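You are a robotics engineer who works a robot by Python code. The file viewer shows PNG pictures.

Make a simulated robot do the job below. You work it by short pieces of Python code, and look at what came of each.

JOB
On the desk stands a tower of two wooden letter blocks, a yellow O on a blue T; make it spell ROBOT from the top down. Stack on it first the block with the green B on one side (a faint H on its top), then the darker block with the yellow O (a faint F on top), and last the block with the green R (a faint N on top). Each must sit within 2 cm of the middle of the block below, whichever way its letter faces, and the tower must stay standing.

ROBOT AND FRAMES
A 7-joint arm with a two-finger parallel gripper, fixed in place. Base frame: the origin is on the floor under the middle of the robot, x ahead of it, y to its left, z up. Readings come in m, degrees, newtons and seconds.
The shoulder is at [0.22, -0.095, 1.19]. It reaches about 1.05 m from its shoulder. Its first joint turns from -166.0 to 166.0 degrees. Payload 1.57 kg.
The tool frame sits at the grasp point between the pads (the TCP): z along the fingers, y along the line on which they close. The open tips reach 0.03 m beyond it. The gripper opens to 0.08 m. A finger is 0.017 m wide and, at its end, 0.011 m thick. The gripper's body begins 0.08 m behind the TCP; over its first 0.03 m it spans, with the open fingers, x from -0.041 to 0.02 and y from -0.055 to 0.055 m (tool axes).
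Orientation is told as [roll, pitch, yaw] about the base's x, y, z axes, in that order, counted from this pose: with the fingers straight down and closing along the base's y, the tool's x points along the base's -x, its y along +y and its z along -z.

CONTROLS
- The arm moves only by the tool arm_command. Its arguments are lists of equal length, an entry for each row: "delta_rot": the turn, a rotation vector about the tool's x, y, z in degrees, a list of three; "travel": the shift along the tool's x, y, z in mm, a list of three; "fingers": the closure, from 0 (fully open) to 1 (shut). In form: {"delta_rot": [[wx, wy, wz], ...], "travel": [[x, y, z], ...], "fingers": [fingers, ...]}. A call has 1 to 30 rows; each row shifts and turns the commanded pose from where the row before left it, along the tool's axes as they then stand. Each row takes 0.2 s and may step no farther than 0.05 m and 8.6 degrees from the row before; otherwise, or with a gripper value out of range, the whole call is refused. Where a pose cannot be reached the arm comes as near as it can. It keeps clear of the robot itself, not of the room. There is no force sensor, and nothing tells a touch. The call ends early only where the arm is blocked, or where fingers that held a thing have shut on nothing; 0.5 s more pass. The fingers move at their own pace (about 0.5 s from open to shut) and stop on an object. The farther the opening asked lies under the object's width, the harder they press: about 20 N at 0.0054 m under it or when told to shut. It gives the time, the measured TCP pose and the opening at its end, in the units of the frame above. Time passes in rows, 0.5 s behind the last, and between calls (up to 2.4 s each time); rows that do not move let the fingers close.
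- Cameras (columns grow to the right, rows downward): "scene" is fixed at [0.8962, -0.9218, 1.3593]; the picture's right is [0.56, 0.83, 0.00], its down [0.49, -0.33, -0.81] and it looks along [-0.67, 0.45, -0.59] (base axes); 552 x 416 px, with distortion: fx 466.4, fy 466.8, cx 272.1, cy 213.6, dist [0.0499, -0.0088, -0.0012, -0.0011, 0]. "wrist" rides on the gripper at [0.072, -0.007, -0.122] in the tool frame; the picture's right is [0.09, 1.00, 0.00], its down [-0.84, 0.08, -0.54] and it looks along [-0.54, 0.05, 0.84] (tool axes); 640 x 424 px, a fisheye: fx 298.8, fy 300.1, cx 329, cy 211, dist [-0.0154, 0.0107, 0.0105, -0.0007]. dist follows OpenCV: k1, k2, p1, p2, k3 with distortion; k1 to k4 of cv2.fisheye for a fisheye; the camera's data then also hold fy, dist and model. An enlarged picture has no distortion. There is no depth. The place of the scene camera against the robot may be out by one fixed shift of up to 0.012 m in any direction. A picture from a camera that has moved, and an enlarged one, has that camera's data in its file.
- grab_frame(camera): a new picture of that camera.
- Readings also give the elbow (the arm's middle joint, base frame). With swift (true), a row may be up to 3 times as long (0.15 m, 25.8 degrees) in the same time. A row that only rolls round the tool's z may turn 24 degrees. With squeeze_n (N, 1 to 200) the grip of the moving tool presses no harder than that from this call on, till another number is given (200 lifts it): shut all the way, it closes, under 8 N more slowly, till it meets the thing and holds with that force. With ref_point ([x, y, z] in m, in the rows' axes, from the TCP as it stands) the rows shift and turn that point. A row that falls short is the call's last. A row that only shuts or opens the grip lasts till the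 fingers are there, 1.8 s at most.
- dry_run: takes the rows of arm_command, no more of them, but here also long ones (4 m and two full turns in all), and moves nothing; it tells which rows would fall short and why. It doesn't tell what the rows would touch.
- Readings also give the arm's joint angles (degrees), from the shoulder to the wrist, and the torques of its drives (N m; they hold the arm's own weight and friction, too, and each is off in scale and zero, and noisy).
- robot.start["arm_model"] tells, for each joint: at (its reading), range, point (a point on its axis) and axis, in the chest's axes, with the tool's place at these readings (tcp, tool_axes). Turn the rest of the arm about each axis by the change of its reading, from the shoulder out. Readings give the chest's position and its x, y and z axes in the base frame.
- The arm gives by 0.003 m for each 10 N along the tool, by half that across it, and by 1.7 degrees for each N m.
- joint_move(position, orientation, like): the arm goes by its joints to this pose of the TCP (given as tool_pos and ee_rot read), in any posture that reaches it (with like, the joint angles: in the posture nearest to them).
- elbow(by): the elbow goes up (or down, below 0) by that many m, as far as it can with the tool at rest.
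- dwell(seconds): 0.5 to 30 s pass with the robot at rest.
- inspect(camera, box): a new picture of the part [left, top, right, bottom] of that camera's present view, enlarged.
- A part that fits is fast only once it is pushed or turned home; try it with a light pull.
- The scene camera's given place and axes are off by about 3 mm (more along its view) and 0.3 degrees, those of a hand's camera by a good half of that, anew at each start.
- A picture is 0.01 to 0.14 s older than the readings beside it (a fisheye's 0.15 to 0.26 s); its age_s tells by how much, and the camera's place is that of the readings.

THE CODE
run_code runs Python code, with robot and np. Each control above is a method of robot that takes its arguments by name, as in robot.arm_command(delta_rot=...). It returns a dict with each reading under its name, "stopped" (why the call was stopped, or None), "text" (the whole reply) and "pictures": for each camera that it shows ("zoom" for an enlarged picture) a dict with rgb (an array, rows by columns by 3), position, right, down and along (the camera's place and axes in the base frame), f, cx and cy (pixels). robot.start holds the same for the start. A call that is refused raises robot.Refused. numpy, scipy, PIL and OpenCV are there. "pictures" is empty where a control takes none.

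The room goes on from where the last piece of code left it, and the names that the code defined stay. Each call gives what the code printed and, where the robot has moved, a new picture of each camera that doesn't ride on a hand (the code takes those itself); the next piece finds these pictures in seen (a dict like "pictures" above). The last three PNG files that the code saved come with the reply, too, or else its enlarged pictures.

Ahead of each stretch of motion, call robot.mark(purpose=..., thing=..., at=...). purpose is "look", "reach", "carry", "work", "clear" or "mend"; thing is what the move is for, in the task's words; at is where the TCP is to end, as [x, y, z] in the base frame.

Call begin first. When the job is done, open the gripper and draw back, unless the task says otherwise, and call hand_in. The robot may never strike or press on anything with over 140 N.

Request:
begin()

```text
The code runs in /workdir/runs/start0.
t: 0.0
tool_pos: [0.4937, -0.389, 1.0784]
ee_rot: [0.2, -0.1, -0.1]
width: 0.0799
joint angles: [45.7, 14.8, -1.3, 131.0, -9.6, 39.8, -57.8]
joint torques: [0.21, -18.02, -0.24, -7.32, 0.07, -0.05, 0.04]
elbow: [0.3239, -0.2053, 1.6007]
chest position: [0.221, -0.001, 1.1898]
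chest axes: [[1.0, -0.0004, -0.0008], [0.0004, 1.0, 0.0011], [0.0008, -0.0011, 1.0]]
at 0 s; pictures: scene
```

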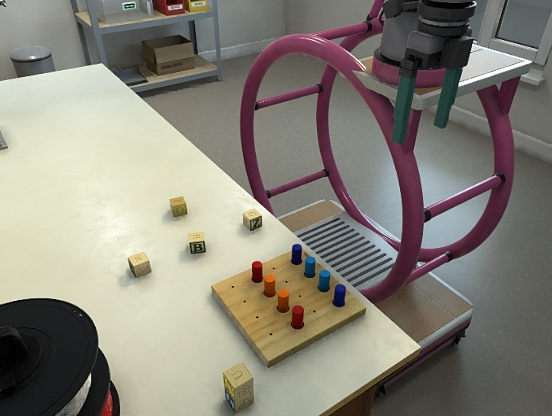

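```python
from PIL import Image
import cv2
print({k:v for k,v in robot.start.items() if k!='pictures'})
print({k:(v if k!='rgb' else v.shape) for k,v in robot.start['pictures']['scene'].items()})
r=robot.grab_frame(camera='wrist')
print(r['text'])
w0=r['pictures']['wrist']
print({k:(v if k!='rgb' else v.shape) for k,v in w0.items()})
Image.fromarray(w0['rgb']).save('w0.png')
z1=robot.inspect(camera='scene',box=[115,175,275,295])['pictures']['zoom']
print({k:(v if k!='rgb' else v.shape) for k,v in z1.items()})
Image.fromarray(z1['rgb']).save('z1.png')
z2=robot.inspect(camera='scene',box=[195,350,283,416])['pictures']['zoom']
Image.fromarray(z2['rgb']).save('z2.png')
```

```text
{'stopped': None, 'text': 't: 0.0\ntool_pos: [0.4937, -0.389, 1.0784]\nee_rot: [0.2, -0.1, -0.1]\nwidth: 0.0799\njoint angles: [45.7, 14.8, -1.3, 131.0, -9.6, 39.8, -57.8]\njoint torques: [0.21, -18.02, -0.24, -7.32, 0.07, -0.05, 0.04]\nelbow: [0.3239, -0.2053, 1.6007]\nchest position: [0.221, -0.001, 1.1898]\nchest axes: [[1.0, -0.0004, -0.0008], [0.0004, 1.0, 0.0011], [0.0008, -0.0011, 1.0]]', 't': 0.0, 'tool_pos': [0.4937, -0.389, 1.0784], 'ee_rot': [0.2, -0.1, -0.1], 'width': 0.0799, 'joint angles': [45.7, 14.8, -1.3, 131.0, -9.6, 39.8, -57.8], 'joint torques': [0.21, -18.02, -0.24, -7.32, 0.07, -0.05, 0.04], 'elbow': [0.3239, -0.2053, 1.6007], 'chest position': [0.221, -0.001, 1.1898], 'chest axes': [[1.0, -0.0004, -0.0008], [0.0004, 1.0, 0.0011], [0.0008, -0.0011, 1.0]], 'arm_model': {'at': [45.74, 14.78, -1.34, 130.95, -9.65, 39.79, -57.77], 'range': [[-164.0, 164.0], [-84.0, 118.0], [-147.0, 147.0], [2.0, 147.0], [-164.0, 164.0], [-164.0, 164.0], [-172.0, 172.0]], 'point': [[-0.0008, -0.0938, -0.1492], [-0.001, -0.0937, 0.0008], [0.0222, -0.1173, 0.1269], [0.1028, -0.2013, 0.4108], [0.1727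, -0.2771, 0.3319], [0.2725, -0.3862, 0.1156], [0.2725, -0.3863, 0.0456]], 'axis': [[0.0008, -0.0011, -1.0], [0.7162, 0.6979, -0.0002], [0.1772, -0.1816, 0.9673], [0.7318, 0.6815, -0.0061], [0.3809, -0.4164, -0.8256], [0.7332, 0.4609, -0.5001], [0.0008, -0.0011, -1.0]], 'slides': [False, False, False, False, False, False, False], 'tcp': [0.2727, -0.3865, -0.1094], 'tool_axes': [[-1.0, 0.0005, -0.0008], [0.0005, 1.0, -0.0011], [0.0008, -0.0011, -1.0]]}}
{'position': array([ 0.8962, -0.9218,  1.3593]), 'right': array([0.5586, 0.8294, 0.    ]), 'down': array([ 0.4906, -0.3304, -0.8063]), 'along': array([-0.6688,  0.4504, -0.5915]), 'f': 466.4, 'cx': 272.1, 'cy': 213.6, 'fy': 466.8, 'dist': array([ 0.0499, -0.0088, -0.0012, -0.0011,  0.    ]), 'model': 'radial', 'age_s': 0.051, 'rgb': (416, 552, 3)}
taken
{'position': array([ 0.4234, -0.3959,  1.1995]), 'right': array([-9.110e-02,  9.958e-01,  4.000e-04]), 'down': array([0.8372, 0.0764, 0.5415]), 'along': array([ 0.5393,  0.0497, -0.8406]), 'f': 298.8, 'cx': 329.0, 'cy': 211.0, 'fy': 300.1, 'dist': array([-0.0154,  0.0107,  0.0105, -0.0007]), 'model': 'fisheye', 'age_s': 0.17, 'rgb': (424, 640, 3)}
{'position': array([ 0.8962, -0.9218,  1.3593]), 'right': array([0.5586, 0.8294, 0.    ]), 'down': array([ 0.4906, -0.3304, -0.8063]), 'along': array([-0.6688,  0.4504, -0.5915]), 'f': 1619.3, 'cx': 541.8, 'cy': 134.4, 'age_s': 0.051, 'rgb': (417, 552, 3)}
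at 0 s; pictures: w0.png, z1.png, z2.png
```

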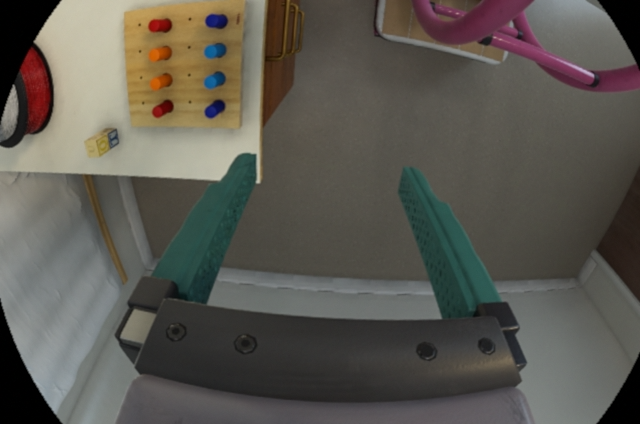

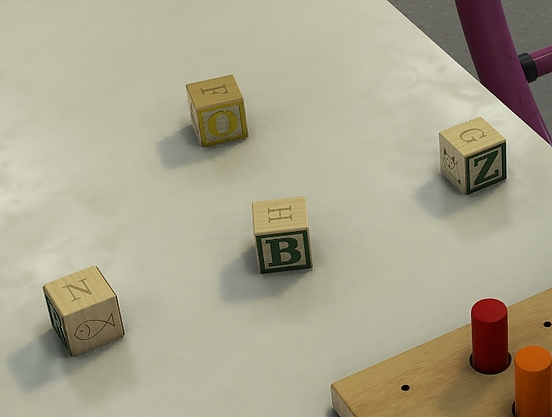

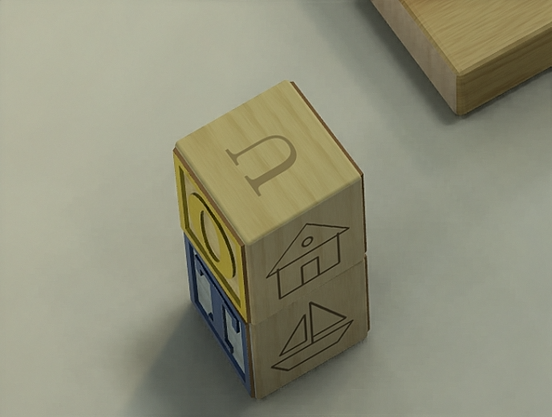

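```python
def ray(p,u,v):
    if 'dist' in p and p.get('model')=='fisheye':
        K=np.array([[p['f'],0,p['cx']],[0,p['fy'],p['cy']],[0,0,1]])
        x,y=cv2.fisheye.undistortPoints(np.array([[[u,v]]],float),K,np.array(p['dist']))[0,0]
    elif 'dist' in p:
        K=np.array([[p['f'],0,p['cx']],[0,p['fy'],p['cy']],[0,0,1]])
        x,y=cv2.undistortPoints(np.array([[[u,v]]],float),K,np.array(p['dist']))[0,0]
    else:
        x=(u-p['cx'])/p['f'];y=(v-p['cy'])/p.get('fy',p['f'])
    d=p['right']*x+p['down']*y+p['along']
    return np.array(p['position']),d/np.linalg.norm(d)
def onz(p,u,v,z):
    o,d=ray(p,u,v); return o+d*(z-o[2])/d[2]
def tri(*rays):
    A=np.zeros((3,3));b=np.zeros(3)
    for o,d in rays:
        M=np.eye(3)-np.outer(d,d);A+=M;b+=M@o
    x=np.linalg.solve(A,b)
    return x,[float(np.linalg.norm(np.cross(x-o,d))) for o,d in rays]
def proj(p,X):
    X=np.atleast_2d(X)-p['position']
    c=np.stack([X@p['right'],X@p['down'],X@p['along']],1)
    K=np.array([[p['f'],0,p['cx']],[0,p.get('fy',p['f']),p['cy']],[0,0,1]])
    if p.get('model')=='fisheye':
        return cv2.fisheye.projectPoints(c[None],np.zeros(3),np.zeros(3),K,np.array(p['dist']))[0][0]
    return cv2.projectPoints(c,np.zeros(3),np.zeros(3),K,np.array(p.get('dist',np.zeros(5))))[0][:,0]
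wz1=robot.inspect(camera='wrist',box=[65,110,145,170])['pictures']['zoom']
print({k:(v if k!='rgb' else v.shape) for k,v in wz1.items()})
Image.fromarray(wz1['rgb']).save('wz1.png')
wz2=robot.inspect(camera='wrist',box=[70,0,290,190])['pictures']['zoom']
print({k:(v if k!='rgb' else v.shape) for k,v in wz2.items()})
Image.fromarray(wz2['rgb']).save('wz2.png')
z3=robot.inspect(camera='scene',box=[195,230,435,416])['pictures']['zoom']
Image.fromarray(z3['rgb']).save('z3.png')
```

```text
{'position': array([ 0.4234, -0.3959,  1.1995]), 'right': array([-9.110e-02,  9.958e-01,  4.000e-04]), 'down': array([0.8372, 0.0764, 0.5415]), 'along': array([ 0.5393,  0.0497, -0.8406]), 'f': 1116.5, 'cx': 1440.0, 'cy': 683.0, 'age_s': 0.17, 'rgb': (640, 640, 3)}
{'position': array([ 0.4234, -0.3959,  1.1995]), 'right': array([-9.110e-02,  9.958e-01,  4.000e-04]), 'down': array([0.8372, 0.0764, 0.5415]), 'along': array([ 0.5393,  0.0497, -0.8406]), 'f': 458.4, 'cx': 700.0, 'cy': 620.0, 'age_s': 0.17, 'rgb': (640, 640, 3)}
at 0 s; pictures: wz1.png, wz2.png, z3.png
```

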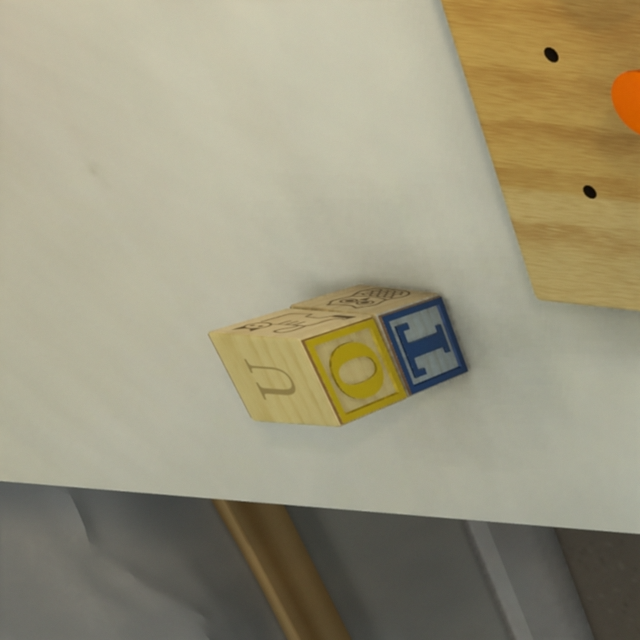

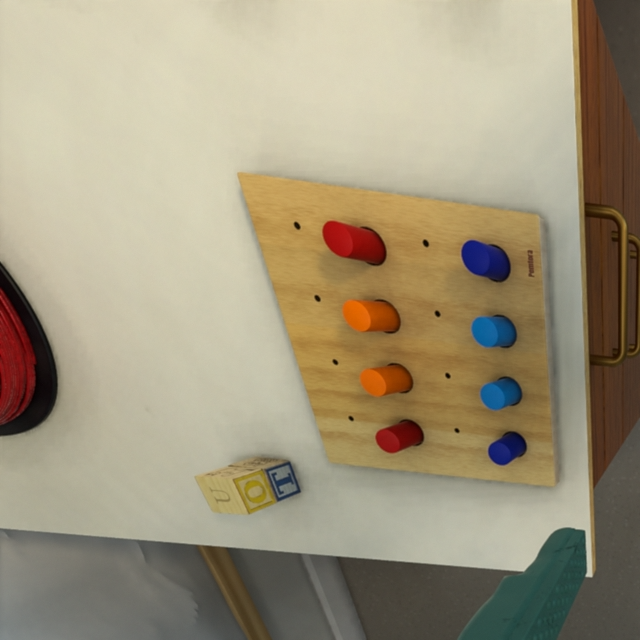

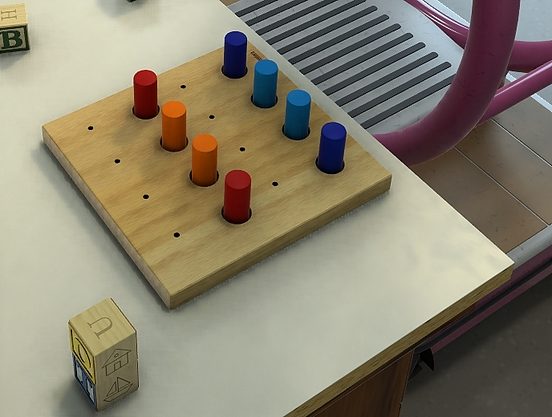

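```python
a=[(90.5,128), (117.5,161), (146,196.5), (177,235), (183,87), (212,117), (242.5,149.5), (275,184),(514,263)]
b=[(297,226), (317.5,298), (335,362), (351,418.5), (426,243), (437.5,313.5), (447.5,375.5), (457,430.5),(587,576)]
np.set_printoptions(precision=4,suppress=True)
for p,q in zip(a,b): print(tri(ray(z3,*p),ray(wz2,*q)))
print('tower')
# top corners
a=[(174,146),(291,80),(362,174),(246,245),(369,335)]
b=[(209,333),(302,339),(340,425),(252,420),(467,370)]
for p,q in zip(a,b): print(tri(ray(z2,*p),ray(wz1,*q)))
zs={}
for n,(u,v) in dict(B=(197,243),O=(178,207),R=(139,265)).items():
    zs[n]=robot.inspect(camera='scene',box=[u-32,v-24,u+32,v+24])['pictures']['zoom']
    Image.fromarray(zs[n]['rgb']).save(f'z{n}.png')
```

```text
(array([ 0.3949, -0.6664,  0.7998]), [0.0027539441274837023, 0.0027539441274837513])
(array([ 0.4343, -0.667 ,  0.7998]), [0.0026879933169301593, 0.0026879933169300756])
(array([ 0.4742, -0.668 ,  0.8002]), [0.0024178124511801237, 0.002417812451180046])
(array([ 0.514 , -0.6688,  0.8002]), [0.0021739492323650613, 0.0021739492323648527])
(array([ 0.3957, -0.584 ,  0.7982]), [0.0023686146820924344, 0.002368614682092369])
(array([ 0.4356, -0.5848,  0.7987]), [0.002236760597144419, 0.0022367605971444276])
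(array([ 0.4755, -0.5858,  0.7989]), [0.0019891939433583517, 0.00198919394335817])
(array([ 0.5153, -0.5866,  0.7992]), [0.0014503814169489503, 0.0014503814169487597])
(array([ 0.6485, -0.4894,  0.7844]), [0.001541624997138558, 0.001541624997138512])
tower
(array([ 0.5584, -0.7728,  0.842 ]), [0.0024582720004157274, 0.0024582720004157335])
(array([ 0.5579, -0.7449,  0.8416]), [0.0024619305506484368, 0.002461930550648582])
(array([ 0.5858, -0.7448,  0.8424]), [0.002245765099288636, 0.002245765099288609])
(array([ 0.5866, -0.7724,  0.8427]), [0.0024251076498006683, 0.0024251076498006015])
(array([ 0.5855, -0.7447,  0.7848]), [0.0024520190584657636, 0.002452019058465884])
at 0 s; pictures: zB.png, zO.png, zR.png
```

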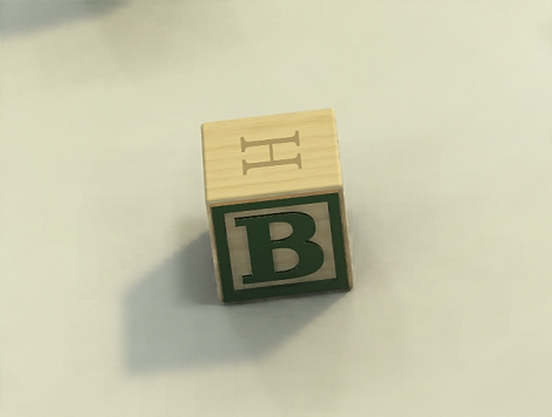

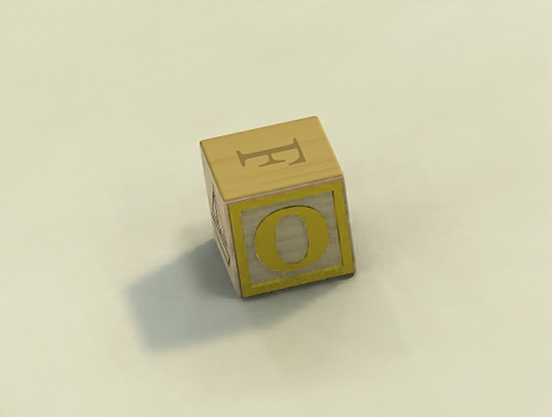

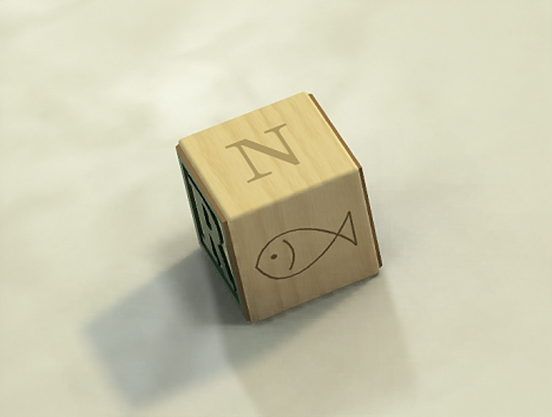

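```python
tops=dict(B=[(201,124),(334,108),(343,189),(206,204)],O=[(199,141),(318,116),(344,175),(225,203)],R=[(177,141),(310,92),(362,167),(225,222)])
bots=dict(B=[(352,290),(221,305)],O=[(356,274),(242,299)],R=[(382,270),(250,322)])
for n in tops:
    P=np.array([onz(zs[n],u,v,0.8135) for u,v in tops[n]])
    e=np.roll(P,-1,0)-P
    print(n,P.mean(0),np.linalg.norm(e,axis=1),np.degrees(np.arctan2(e[:,1],e[:,0])))
    print(P[2:],[onz(zs[n],u,v,0.7848) for u,v in bots[n]])
print('Z',onz(z1,473,135,0.8135))
s0=robot.start['pictures']['scene']
print('spool',[onz(s0,u,v,0.86) for u,v in [(98,345),(50,298),(60,410)]])
print('pegs',tri(ray(z3,145,77),ray(wz2,339,238)),tri(ray(z3,237,179),ray(wz2,391,439)))
```

```text
B [ 0.2615 -0.6628  0.8135] [0.0286 0.028  0.0287 0.0274] [  67.2311  -23.3678 -114.0344  156.4377]
[[ 0.2801 -0.6552  0.8135]
 [ 0.2684 -0.6814  0.8135]] [array([ 0.2793, -0.6554,  0.7848]), array([ 0.268 , -0.681 ,  0.7848])]
O [ 0.1355 -0.6427  0.8135] [0.0287 0.0266 0.0284 0.0276] [  77.6845  -12.0943 -100.3571  168.583 ]
[[ 0.1513 -0.6316  0.8135]
 [ 0.1462 -0.6595  0.8135]] [array([ 0.1514, -0.6319,  0.7848]), array([ 0.1454, -0.6587,  0.7848])]
R [ 0.2594 -0.7736  0.8135] [0.0278 0.0275 0.0285 0.0284] [ 88.6859   0.1559 -89.5785 178.7963]
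[[ 0.2733 -0.7595  0.8135]
 [ 0.2735 -0.788   0.8135]] [array([ 0.2724, -0.7596,  0.7848]), array([ 0.2719, -0.7874,  0.7848])]
Z [ 0.2577 -0.539   0.8135]
spool [array([ 0.4447, -0.89  ,  0.86  ]), array([ 0.3237, -0.9208,  0.86  ]), array([ 0.5103, -0.9525,  0.86  ])]
pegs (array([ 0.4006, -0.6213,  0.8316]), [0.0024212834325351255, 0.002421283432535174]) (array([ 0.5189, -0.6232,  0.8302]), [0.0012598094913780311, 0.0012598094913780047])
at 0 s; pictures: none, as the robot has not moved
```

```python
from scipy.spatial.transform import Rotation as Rot
from scipy.interpolate import BSpline
R0=np.diag([-1.,1,-1])
def Ryaw(y): return Rot.from_euler('z',y,degrees=True).as_matrix()@R0
cmd=dict(p=np.array(robot.start['tool_pos']),yaw=0.0,f=0.0)
def plan(pts,yaw=None,f=None,vmax=0.044,nmin=3,yawspan=(0,1),fspan=(0,1)):
    # smooth B-spline through control points (first = present pose)
    C=np.array([cmd['p']]+[np.array(p,float) for p in pts]); k=min(2,len(C)-1)
    kn=np.r_[[0]*k,np.linspace(0,1,len(C)-k+1),[1]*k]
    X=BSpline(kn,C,k)(np.linspace(0,1,600)); s=np.r_[0,np.cumsum(np.linalg.norm(np.diff(X,axis=0),axis=1))]
    L=s[-1]; yaw=cmd['yaw'] if yaw is None else yaw; f=cmd['f'] if f is None else f
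    sm=lambda u,sp:(lambda t:t*t*(3-2*t))(np.clip((u-sp[0])/(sp[1]-sp[0]),0,1))
    for n in range(nmin,31):
        t=(np.arange(n)+.5)/n; v=np.sin(np.minimum(1,np.minimum(t,1-t)/0.3)*np.pi/2); u=np.r_[0,np.cumsum(v)]/v.sum()
        Y=cmd['yaw']+(yaw-cmd['yaw'])*sm(u,yawspan)
        if np.diff(u).max()*L<=vmax and np.abs(np.diff(Y)).max()<8: break
    P=np.stack([np.interp(u*L,s,X[:,i]) for i in range(3)],1)
    F=cmd['f']+(f-cmd['f'])*sm(u,fspan)
    rows=dict(delta_rot=[],travel=[],fingers=[])
    for i in range(n):
        Ra,Rb=Ryaw(Y[i]),Ryaw(Y[i+1])
        rows['travel'].append((Ra.T@(P[i+1]-P[i])*1000).tolist())
        rows['delta_rot'].append(Rot.from_matrix(Ra.T@Rb).as_rotvec(degrees=True).tolist())
        rows['fingers'].append(float(F[i+1]))
    return rows,dict(p=P[-1],yaw=yaw,f=f),P
def go(pl,**kw):
    rows,end,P=pl
    r=robot.arm_command(**rows,**kw); cmd.update(end); print(r['text'],'| stopped',r['stopped'],'| cmd',cmd); return r
pl=plan([[0.275,-0.647,0.96],[0.2615,-0.663,0.875]],yaw=-23.4,f=0.2)
print(len(pl[0]['fingers']),robot.dry_run(**pl[0])['text'])
```

```text
13 every row is in reach
at 0 s; pictures: scene
```

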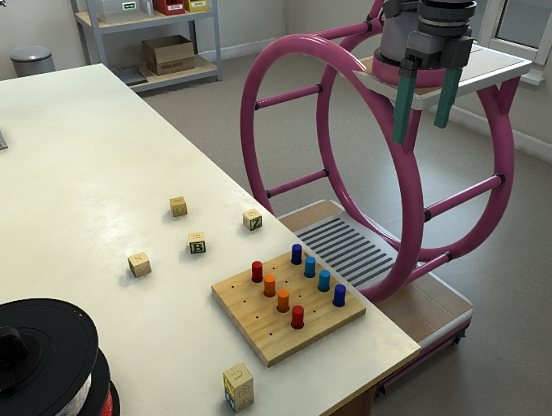

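```python
robot.mark(purpose='reach',thing='block with the green B',at=[0.2615,-0.663,0.821])
r=go(pl)
w1=robot.grab_frame(camera='wrist')['pictures']['wrist']
Image.fromarray(w1['rgb']).save('w1.png')
def zoomat(cam,p,X,hw,name):
    u,v=proj(p,np.array(X))[0]
    H,W=p['rgb'].shape[:2]; hh=hw*(0.75 if cam=='scene' else 1)
    z=robot.inspect(camera=cam,box=[int(max(0,u-hw)),int(max(0,v-hh)),int(min(W,u+hw)),int(min(H,v+hh))])['pictures']['zoom']
    Image.fromarray(z['rgb']).save(name+'.png'); return z
wB=zoomat('wrist',w1,[0.2615,-0.663,0.80],55,'wB')
wT1=zoomat('wrist',w1,[0.572,-0.759,0.82],45,'wT1')
```

```text
t: 3.8
tool_pos: [0.2609, -0.6634, 0.8749]
ee_rot: [0.2, 0.0, -23.3]
width: 0.0651
joint angles: [82.4, 51.2, -4.8, 103.1, 1.3, 30.2, -77.8]
joint torques: [0.28, -31.5, -0.67, -5.58, 0.08, 0.07, 0.11]
elbow: [0.2646, -0.457, 1.4305]
joints allow a turn about the tool's z of: [320.0, -140.0]
chest position: [0.2208, -0.002, 1.1891]
chest axes: [[1.0, 0.0, -0.0007], [0.0, 1.0, 0.0019], [0.0007, -0.0019, 1.0]] | stopped None | cmd {'p': array([ 0.2615, -0.663 ,  0.875 ]), 'yaw': -23.4, 'f': 0.2}
at 4 s; pictures: scene, w1.png, wB.png, wT1.png
```

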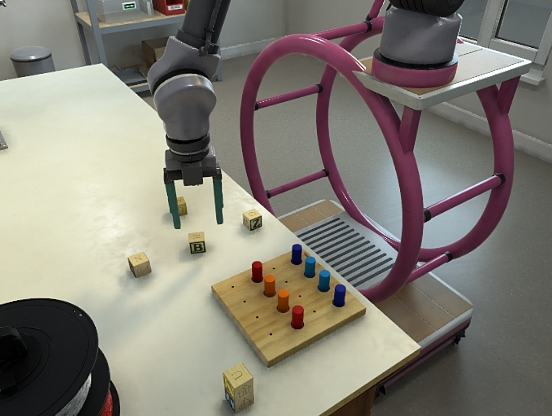

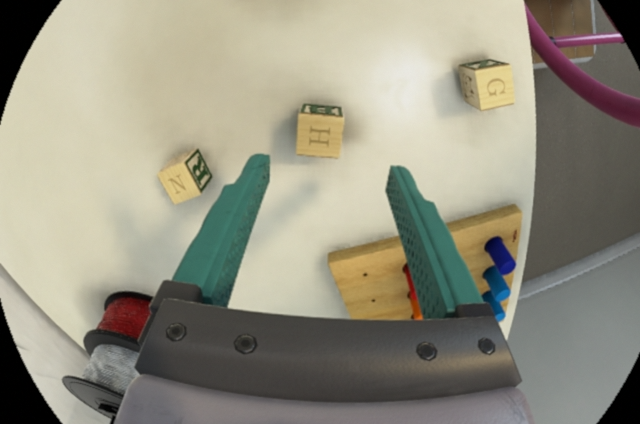

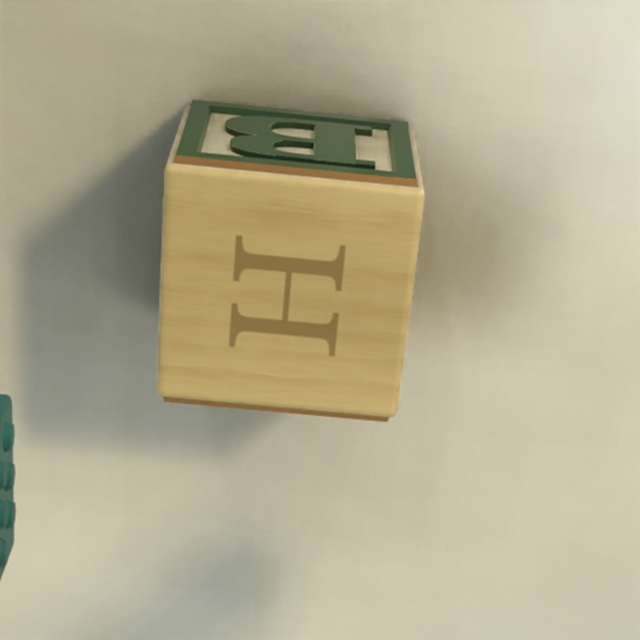

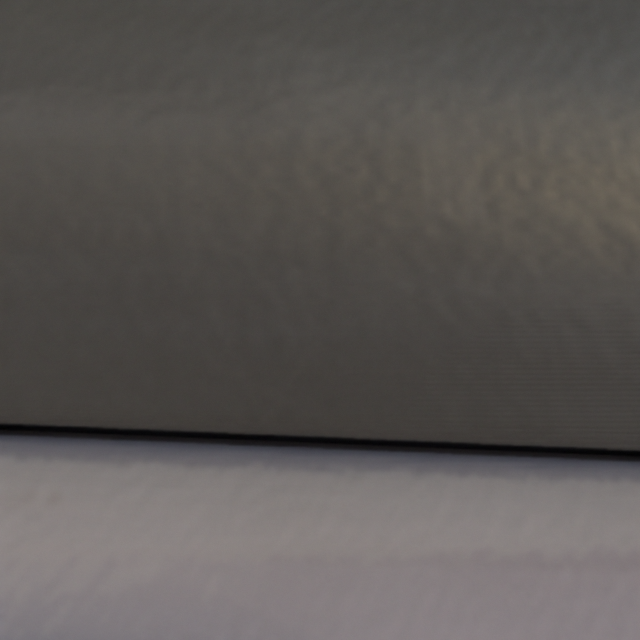

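```python
wt=[(165,163),(425,188),(398,417),(158,396)]
for p,q in zip(tops['B'],wt): print(tri(ray(zs['B'],*p),ray(wB,*q)))
for z in (0.805,0.81,0.8135):
    P=np.array([onz(wB,u,v,z) for u,v in wt]);e=np.roll(P,-1,0)-P
    print(z,P.mean(0),np.linalg.norm(e,axis=1),np.degrees(np.arctan2(e[:,1],e[:,0])))
r1=r
sF=zoomat('scene',s0,[0.261,-0.6634,0.86],48,'sF')
wR1=zoomat('wrist',w1,[0.2594,-0.7736,0.80],45,'wR1')
wF=robot.inspect(camera='wrist',box=[230,110,430,250])['pictures']['zoom'];Image.fromarray(wF['rgb']).save('wF.png')
Rm=Ryaw(-23.4)
for sy in(-1,1):
    for ox in (-0.0085,0.0085):
      for oy in (0,0.011):
        X=np.array(r['tool_pos'])+Rm@np.array([ox,sy*(0.0651/2+oy),0.03]);print(sy,ox,oy,proj(sF,X),proj(wF,X))
```

```text
(array([ 0.2341, -0.67  ,  0.807 ]), [0.0028880676903218034, 0.002888067690321719])
(array([ 0.2458, -0.6429,  0.8068]), [0.0023062679980800607, 0.002306267998079908])
(array([ 0.272 , -0.6542,  0.8069]), [0.0022575981983896164, 0.002257598198389482])
(array([ 0.26  , -0.6812,  0.8074]), [0.002766505647636769, 0.002766505647636965])
0.805 [ 0.2526 -0.6647  0.805 ] [0.0304 0.0288 0.0304 0.0288] [  66.5267  -23.1555 -113.4355  156.9125]
0.81 [ 0.2511 -0.6641  0.81  ] [0.0296 0.028  0.0296 0.028 ] [  66.5267  -23.1555 -113.4355  156.9125]
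0.8135 [ 0.25   -0.6636  0.8135] [0.0291 0.0275 0.029  0.0275] [  66.5267  -23.1555 -113.4355  156.9125]
-1 -0.0085 0 [[178.6261 279.0668]] [[131.8353 331.5176]]
-1 -0.0085 0.011 [[142.5041 283.0957]] [[ 73.8775 326.7883]]
-1 0.0085 0 [[177.5041 246.2577]] [[130.028 248.   ]]
-1 0.0085 0.011 [[141.9554 250.1594]] [[ 68.7181 242.6816]]
1 -0.0085 0 [[389.5536 255.5406]] [[466.555  358.8306]]
1 -0.0085 0.011 [[424.7201 251.6183]] [[521.7515 363.3346]]
1 0.0085 0 [[385.128  223.4697]] [[483.6138 278.672 ]]
1 0.0085 0.011 [[419.751  219.6696]] [[541.8408 283.723 ]]
at 4 s; pictures: sF.png, wR1.png, wF.png
```

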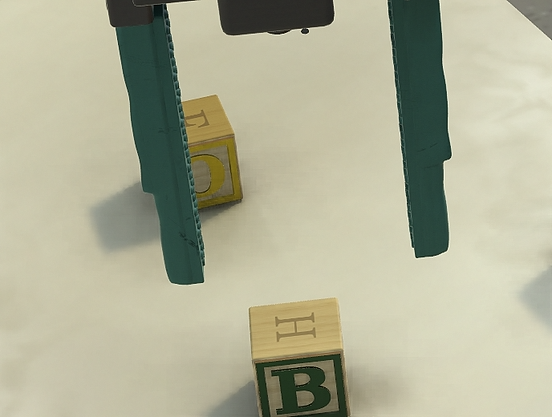

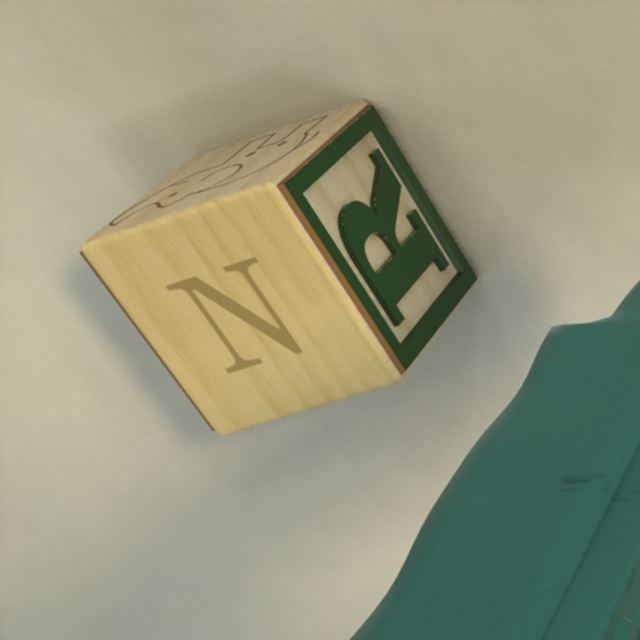

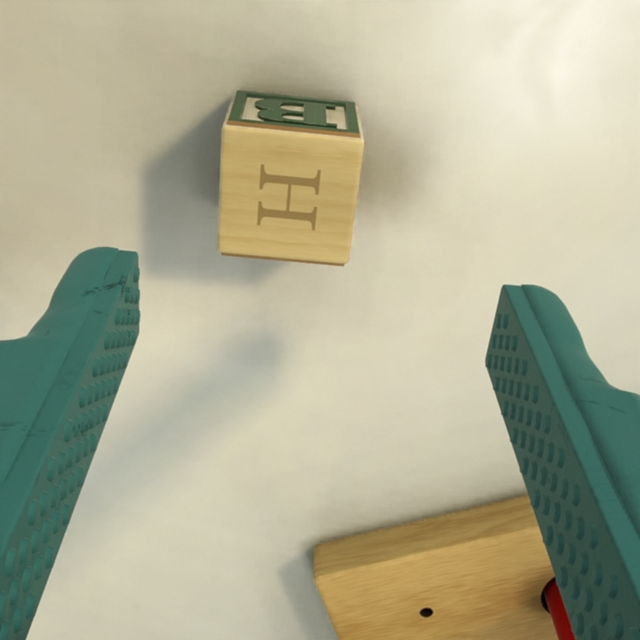

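```python
from scipy.optimize import least_squares
# correspondences: list of [(cam,pic,(u,v)),...]
tracks={}
a=[(90.5,128), (117.5,161), (146,196.5), (177,235), (183,87), (212,117), (242.5,149.5), (275,184)]
b=[(297,226), (317.5,298), (335,362), (351,418.5), (426,243), (437.5,313.5), (447.5,375.5), (457,430.5)]
for i,(p,q) in enumerate(zip(a,b)): tracks[f'h{i}']=[('s',z3,p),('w',wz2,q)]
tracks['h0'].append(('w',wF,(426.5,612)))
for i,(p,q) in enumerate(zip([(174,146),(291,80),(362,174),(246,245),(369,335)],[(209,333),(302,339),(340,425),(252,420),(467,370)])): tracks[f'T{i}']=[('s',z2,p),('w',wz1,q)]
for i,(p,q) in enumerate(zip(tops['B'],wt)): tracks[f'B{i}']=[('s',zs['B'],p),('w',wB,q)]
tracks['Bc']=[('s',zs['B'],(271.5,153)),('w',wB,(287,297))]
for i,(p,q) in enumerate(zip(tops['R'],[(81,243),(270,183),(400,381),(220,436)])): tracks[f'R{i}']=[('s',zs['R'],p),('w',wR1,q)]
known=[]
tp=np.array(r1['tool_pos'])
for sy,ox,uv in [(-1,-1,(204,282)),(1,-1,(415,258))]: known.append(('s',sF,uv,tp+Rm@np.array([ox*0.008,sy*0.0332,0.03])))
for sy,ox,uv in [(-1,1,(137,252)),(-1,-1,(139,332)),(1,1,(503,285)),(1,-1,(486,364))]: known.append(('w',wF,uv,tp+Rm@np.array([ox*0.0083,sy*0.0334,0.03])))
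def corr(c,p,x):
    A=np.stack([p['right'],p['down'],p['along']],1); q=dict(p)
    if c=='s': q['position']=p['position']+x[0:3]; A2=A@Rot.from_rotvec(x[3:6]).as_matrix()
    else: q['position']=p['position']+A@x[6:9]; A2=A@Rot.from_rotvec(x[9:12]).as_matrix()
    q['right'],q['down'],q['along']=A2.T; return q
def res(x):
    out=[x[0:3]/0.008,x[3:6]/np.radians(0.3),x[6:9]/0.0018,x[9:12]/np.radians(0.2)]
    for n,t in tracks.items():
        rs=[ray(corr(c,p,x),*uv) for c,p,uv in t];X,_=tri(*rs)
        for o,d in rs: out.append(np.cross(X-o,d)/0.0006)
    for c,p,uv,X in known:
        o,d=ray(corr(c,p,x),*uv);out.append(np.cross(X-o,d)/0.0008)
    return np.concatenate(out)
sol=least_squares(res,np.zeros(12),x_scale=0.003);cal=sol.x
print(cal[:3],np.degrees(cal[3:6]),cal[6:9],np.degrees(cal[9:]),sol.cost)
for n,t in tracks.items(): print(n,*tri(*[ray(corr(c,p,cal),*uv) for c,p,uv in t]))
```

```text
[ 0.0037 -0.0098  0.0083] [-0.0275  0.0147  0.1723] [-0.0026 -0.0008  0.0015] [0.0278 0.0389 0.1407] 6.172639580205314
h0 [ 0.3921 -0.6705  0.7971] [0.00015499157596891188, 0.0003260138738851539, 0.00037319010949291807]
h1 [ 0.432  -0.6712  0.7971] [5.20062573799592e-05, 5.20062573799804e-05]
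h2 [ 0.4721 -0.6722  0.7974] [1.0714824158537366e-05, 1.0714824158405432e-05]
h3 [ 0.5122 -0.673   0.7972] [3.299376873171112e-05, 3.299376873168886e-05]
h4 [ 0.3936 -0.5873  0.7965] [7.188087613330108e-05, 7.188087613322764e-05]
h5 [ 0.4337 -0.5881  0.7969] [1.7844277223861113e-05, 1.7844277223710588e-05]
h6 [ 0.4738 -0.5891  0.7969] [1.0244823095529221e-06, 1.0244823096349429e-06]
h7 [ 0.5138 -0.5898  0.7969] [0.00030058546036860394, 0.00030058546036862725]
T0 [ 0.5567 -0.7785  0.8384] [7.674242029546237e-05, 7.6742420295421e-05]
T1 [ 0.5562 -0.75    0.8382] [7.546380108784315e-05, 7.546380108801556e-05]
T2 [ 0.5845 -0.7499  0.8388] [3.1674414595046806e-05, 3.1674414594943096e-05]
T3 [ 0.5852 -0.778   0.8389] [6.279516563878753e-05, 6.27951656389721e-05]
T4 [ 0.5842 -0.7501  0.7804] [0.0002712774026017518, 0.0002712774026019542]
B0 [ 0.2315 -0.6742  0.8088] [1.769152177765908e-05, 1.7691521777648486e-05]
B1 [ 0.2432 -0.6473  0.809 ] [9.986913824858249e-05, 9.986913824845139e-05]
B2 [ 0.269  -0.6584  0.8085] [0.00017533675941552816, 0.00017533675941558026]
B3 [ 0.2571 -0.6854  0.8087] [0.00010217561363249787, 0.00010217561363263374]
Bc [ 0.2502 -0.6662  0.8094] [3.383150221689711e-05, 3.383150221694859e-05]
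R0 [ 0.2327 -0.7937  0.8085] [0.00015156373777070828, 0.00015156373777067662]
R1 [ 0.2334 -0.7657  0.809 ] [0.0004925987518339173, 0.000492598751833926]
R2 [ 0.2622 -0.7658  0.8094] [0.0003437642331395283, 0.0003437642331396919]
R3 [ 0.2621 -0.7943  0.8087] [0.0002679666577607267, 0.0002679666577607734]
at 4 s; pictures: none, as the robot has not moved
```

```python
g=np.array([0.2505,-0.666,0.817])
robot.mark(purpose='reach',thing='block with the green B',at=g.tolist())
pl=plan([g+[0,0,0.035],g],vmax=0.02)
def grip(pl,f,n=1):
    rows,end,P=pl
    for i in range(n):
        rows['travel'].append([0,0,0]);rows['delta_rot'].append([0,0,0]);rows['fingers'].append(f)
    end['f']=f; return pl
r=go(grip(pl,1.0),squeeze_n=15)
w2=robot.grab_frame(camera='wrist')['pictures']['wrist']
wG=robot.inspect(camera='wrist',box=[260,110,400,250])['pictures']['zoom'];Image.fromarray(wG['rgb']).save('wG.png')
sG=zoomat('scene',corr('s',s0,cal),[0.25,-0.666,0.80],36,'sG')
```

```text
t: 7.6
tool_pos: [0.2505, -0.6649, 0.8165]
ee_rot: [0.2, 0.1, -23.3]
width: 0.0
joint angles: [84.1, 57.9, -3.8, 100.6, 2.3, 25.4, -77.4]
joint torques: [0.08, -33.17, -0.67, -4.99, 0.01, 0.03, 0.04]
elbow: [0.2564, -0.4815, 1.3857]
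joints allow a turn about the tool's z of: [320.0, -140.0]
chest position: [0.2208, -0.0021, 1.1891]
chest axes: [[1.0, 0.0, -0.0006], [0.0, 1.0, 0.002], [0.0006, -0.002, 1.0]] | stopped None | cmd {'p': array([ 0.2505, -0.666 ,  0.817 ]), 'yaw': -23.4, 'f': 1.0}
at 8 s; pictures: scene, wG.png, sG.png
```

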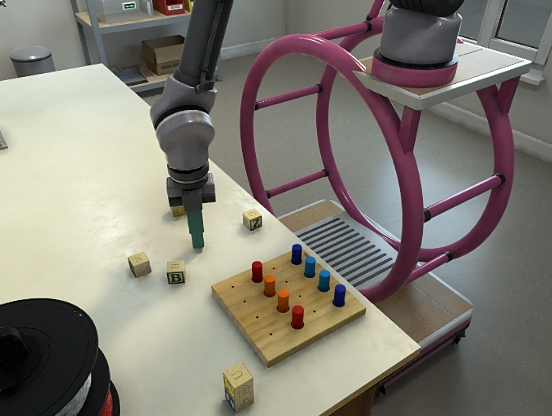

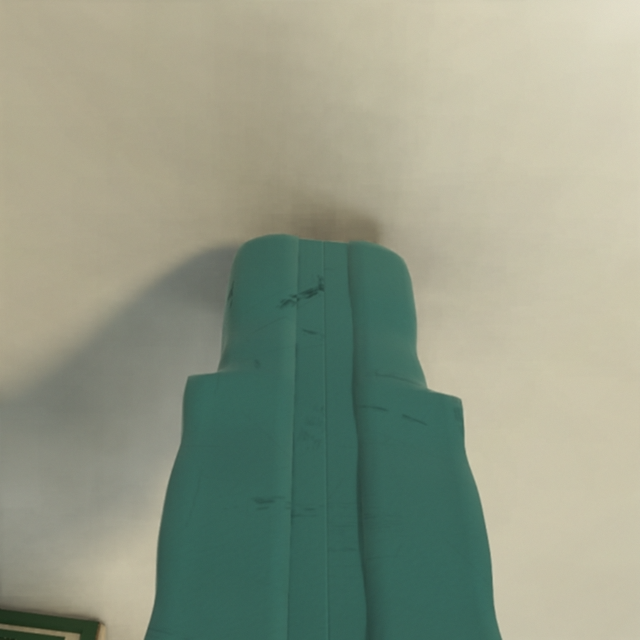

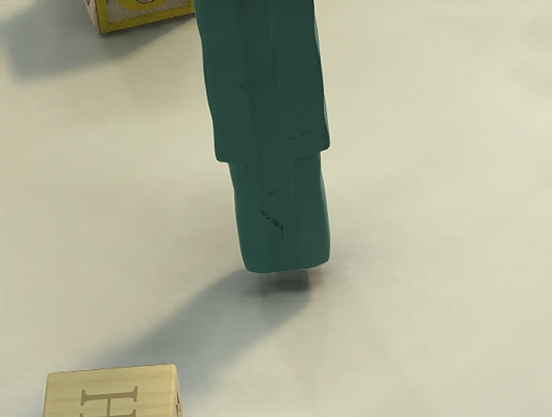

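```python
sB2=robot.inspect(camera='scene',box=[176-32,272-24,176+32,272+24])['pictures']['zoom'];Image.fromarray(sB2['rgb']).save('sB2.png')
X=onz(corr('s',s0,cal),176,266,0.809);print(X)
w2=robot.grab_frame(camera='wrist')['pictures']['wrist'];Image.fromarray(w2['rgb']).save('w2.png')
wB2=zoomat('wrist',w2,X-[0,0,0.01],55,'wB2')
```

```text
[ 0.3028 -0.7325  0.809 ]
at 8 s; pictures: sB2.png, w2.png, wB2.png
```

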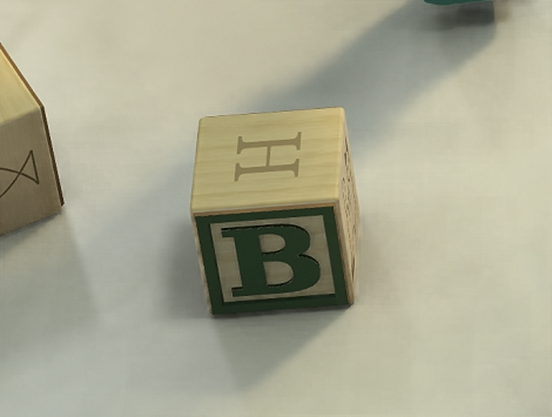

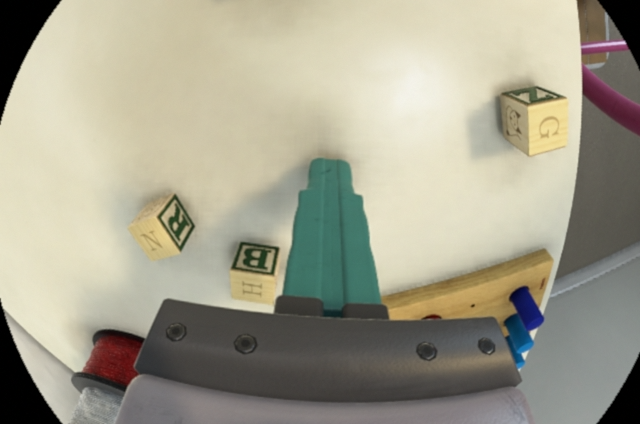

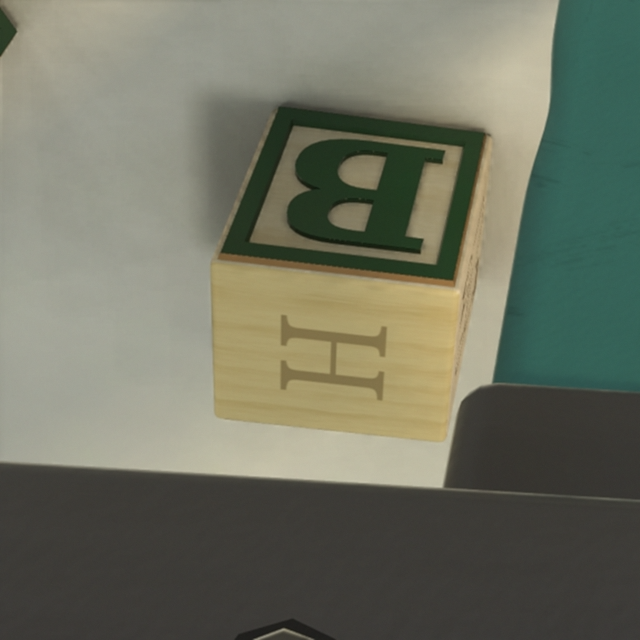

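```python
st=[(199,117),(344,106),(338,201),(190,212)];wt2=[(211,261),(461,290),(445,441),(215,417)]
P=[]
for i,(p,q) in enumerate(zip(st,wt2)):
    tracks[f'B2{i}']=[('s',sB2,p),('w',wB2,q)]
    X,e=tri(ray(corr('s',sB2,cal),*p),ray(corr('w',wB2,cal),*q));P.append(X);print(X,e)
def quad(P):
    P=np.array(P);e=np.roll(P,-1,0)-P
    print(P.mean(0),np.linalg.norm(e,axis=1),np.degrees(np.arctan2(e[:,1],e[:,0])));return P.mean(0)
c=quad(P)
quad([onz(corr('s',sB2,cal),*p,0.809) for p in st]);quad([onz(corr('w',wB2,cal),*p,0.809) for p in wt2])
Rm2=Ryaw(-25)
print('R corners in tool',[Rm2.T@(np.array(q)-c) for q in [(0.2622,-0.765,0.809),(0.2621,-0.795,0.809)]])
print('board corner',onz(corr('s',z3,cal),41,126,0.797))
```

```text
[ 0.282  -0.7404  0.8083] [0.00035190291652925464, 0.0003519029165292649]
[ 0.2957 -0.7145  0.8083] [0.0004798751669204901, 0.0004798751669204528]
[ 0.3204 -0.7277  0.8079] [0.0005465049563109542, 0.000546504956311087]
[ 0.3067 -0.7534  0.808 ] [0.0004928597252563312, 0.0004928597252565057]
[ 0.3012 -0.734   0.8081] [0.0293 0.028  0.0291 0.0279] [  62.1708  -28.1007 -117.9663  152.1683]
[ 0.3024 -0.7339  0.809 ] [0.0294 0.0284 0.0292 0.0282] [  62.3307  -27.8249 -117.9729  152.5956]
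[ 0.3003 -0.7339  0.809 ] [0.029  0.0273 0.0289 0.0274] [  62.1537  -28.1765 -117.6691  152.0628]
R corners in tool [array([ 0.0223, -0.0446, -0.0009]), array([ 0.0097, -0.0718, -0.0009])]
board corner [ 0.3691 -0.7004  0.797 ]
at 8 s; pictures: none, as the robot has not moved
```

```python
g=np.array([0.3017,-0.7342,0.817])
robot.mark(purpose='mend',thing='block with the green B',at=g.tolist())
pl=plan([[0.256,-0.673,0.875],[g[0],g[1],0.875],g+[0,0,0.025],g],yaw=-28,f=0.27,vmax=0.026,fspan=(0,0.35),yawspan=(0,0.7))
print(pl[2]);print(robot.dry_run(**pl[0])['text'])
r=go(pl)
w3=robot.grab_frame(camera='wrist')['pictures']['wrist'];Image.fromarray(w3['rgb']).save('w3.png')
```

```text
[[ 0.2505 -0.666   0.817 ]
 [ 0.2512 -0.6669  0.8238]
 [ 0.2541 -0.6707  0.8414]
 [ 0.2611 -0.6799  0.862 ]
 [ 0.2732 -0.6961  0.874 ]
 [ 0.2875 -0.7152  0.8743]
 [ 0.3004 -0.7324  0.8655]
 [ 0.3017 -0.7342  0.8422]
 [ 0.3017 -0.7342  0.8239]
 [ 0.3017 -0.7342  0.817 ]]
every row is in reach
t: 10.0
tool_pos: [0.3026, -0.7327, 0.8173]
ee_rot: [0.2, 0.3, -27.8]
width: 0.0586
joint angles: [78.6, 63.1, -6.1, 85.5, 0.7, 37.2, -71.9]
joint torques: [0.31, -35.64, -0.83, -7.37, 0.01, -0.02, 0.04]
elbow: [0.2961, -0.4969, 1.3475]
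joints allow a turn about the tool's z of: [300.0, -140.0]
chest position: [0.2208, -0.0022, 1.1891]
chest axes: [[1.0, 0.0, -0.0007], [0.0, 1.0, 0.0021], [0.0007, -0.0021, 1.0]] | stopped None | cmd {'p': array([ 0.3017, -0.7342,  0.817 ]), 'yaw': -28, 'f': 0.27}
at 10 s; pictures: scene, w3.png
```

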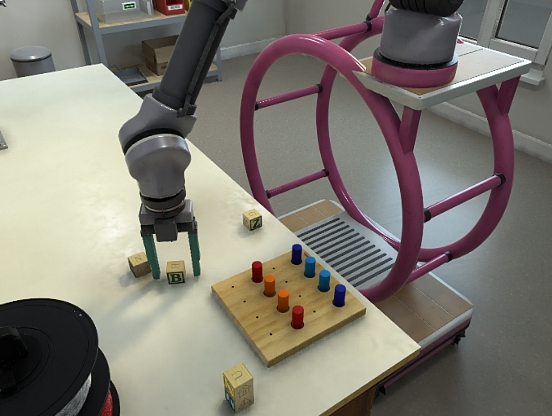

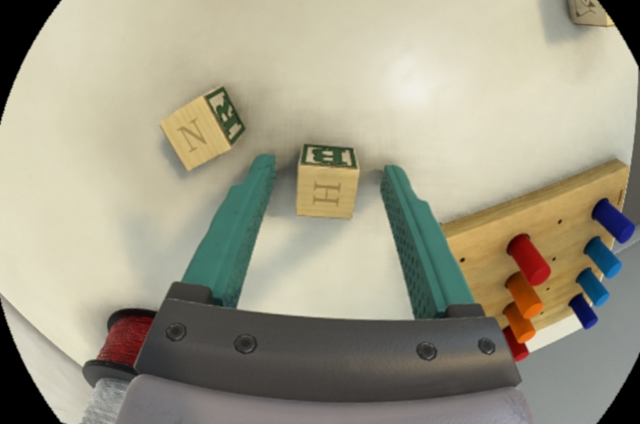

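```python
robot.mark(purpose='reach',thing='block with the green B',at=g.tolist())
def setf(f,**kw):
    r=robot.arm_command(delta_rot=[[0,0,0]],travel=[[0,0,0]],fingers=[f],**kw);cmd['f']=f;print(r['text']);return r
r=setf(1.0,squeeze_n=15);rgB=r
wG=robot.inspect(camera='wrist',box=[270,120,390,240])['pictures']['zoom'];Image.fromarray(wG['rgb']).save('wG.png')
sG=zoomat('scene',corr('s',s0,cal),[g[0],g[1],0.80],36,'sG')
sT=robot.inspect(camera='scene',box=[195,350,283,416])['pictures']['zoom'];Image.fromarray(sT['rgb']).save('sT.png')
```

```text
t: 11.8
tool_pos: [0.3021, -0.7326, 0.8177]
ee_rot: [0.0, 0.3, -28.3]
width: 0.029
joint angles: [78.5, 63.0, -6.3, 85.7, 0.9, 37.0, -71.5]
joint torques: [0.01, -35.66, -1.34, -7.18, 0.03, 0.04, 0.06]
elbow: [0.2975, -0.4931, 1.3501]
joints allow a turn about the tool's z of: [300.0, -140.0]
chest position: [0.2208, -0.0022, 1.1891]
chest axes: [[1.0, 0.0, -0.0007], [0.0, 1.0, 0.0021], [0.0007, -0.0021, 1.0]]
at 12 s; pictures: scene, wG.png, sG.png, sT.png
```

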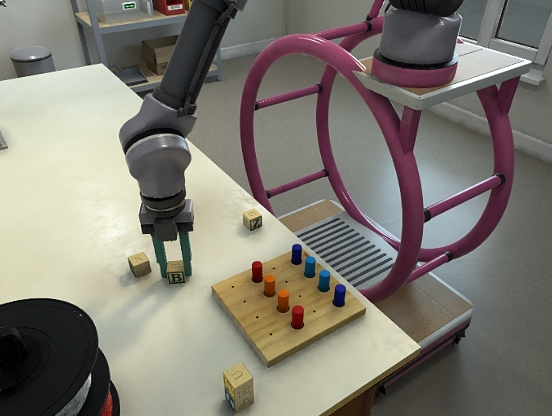

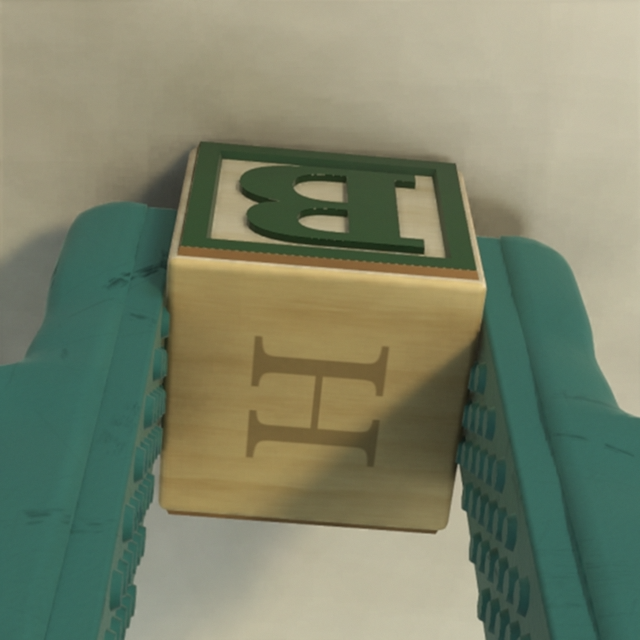

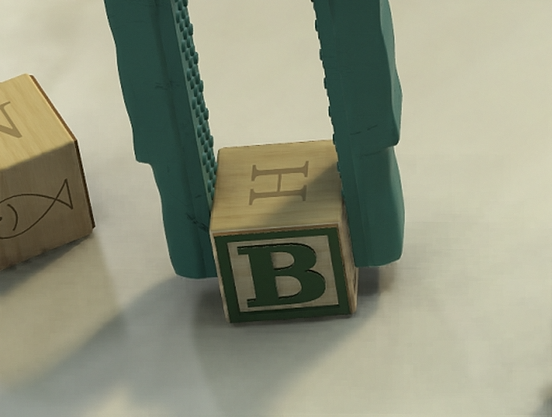

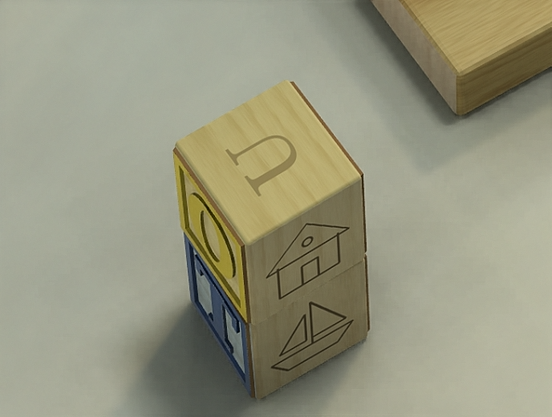

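```python
P=[tri(ray(corr('s',sG,cal),*p),ray(corr('w',wG,cal),*q)) for p,q in [((279,183),(318,402)),((218,148),(168,256)),((210,232),(159,511))]];print(P)
print('in tool',Ryaw(-28).T@(P[0][0]-np.array(rgB['tool_pos'])))
T=np.array([0.5706,-0.764])
robot.mark(purpose='carry',thing='block with the green B',at=[*T,0.8755])
pl=plan([[g[0],g[1],0.90],[0.50,-0.757,0.915],[T[0],T[1]-0.001,0.897]],yaw=0.5,vmax=0.04,yawspan=(0.1,0.9))
print(pl[2]);d=robot.dry_run(**pl[0])['text'];print(d)
assert 'every row' in d
r=go(pl);rh=r
w4=robot.grab_frame(camera='wrist')['pictures']['wrist'];Image.fromarray(w4['rgb']).save('w4.png')
wH=robot.inspect(camera='wrist',box=[255,85,400,230])['pictures']['zoom'];Image.fromarray(wH['rgb']).save('wH.png')
sH=robot.inspect(camera='scene',box=[175,320,303,416])['pictures']['zoom'];Image.fromarray(sH['rgb']).save('sH.png')
```

```text
[(array([ 0.3022, -0.7336,  0.8096]), [0.00047742425962815573, 0.0004774242596283997]), (array([ 0.283 , -0.7402,  0.8093]), [0.0005638866058422147, 0.0005638866058420124]), (array([ 0.3077, -0.7532,  0.8092]), [0.0006560311474588128, 0.000656031147458682])]
in tool [-0.0005 -0.0009  0.0081]
[[ 0.3017 -0.7342  0.817 ]
 [ 0.302  -0.7342  0.8258]
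 [ 0.3065 -0.7348  0.8499]
 [ 0.3245 -0.7368  0.8792]
 [ 0.356  -0.7404  0.8985]
 [ 0.3923 -0.7446  0.9067]
 [ 0.4294 -0.7489  0.9092]
 [ 0.4666 -0.7531  0.9096]
 [ 0.5038 -0.7574  0.9078]
 [ 0.5381 -0.7613  0.9037]
 [ 0.5621 -0.764   0.8991]
 [ 0.5706 -0.765   0.897 ]]
every row is in reach
t: 15.1
tool_pos: [0.5698, -0.7654, 0.8976]
ee_rot: [0.1, -0.1, 0.2]
width: 0.029
joint angles: [60.8, 67.8, -3.8, 57.9, -12.8, 63.6, -82.2]
joint torques: [0.32, -40.16, -0.42, -9.46, 0.16, -0.01, 0.0]
elbow: [0.4239, -0.4604, 1.3137]
joints allow a turn about the tool's z of: [290.0, -100.0]
chest position: [0.221, -0.0022, 1.189]
chest axes: [[1.0, 0.0, -0.0009], [0.0, 1.0, 0.0021], [0.0009, -0.0021, 1.0]] | stopped None | cmd {'p': array([ 0.5706, -0.765 ,  0.897 ]), 'yaw': 0.5, 'f': 1.0}
at 15 s; pictures: scene, w4.png, wH.png, sH.png
```

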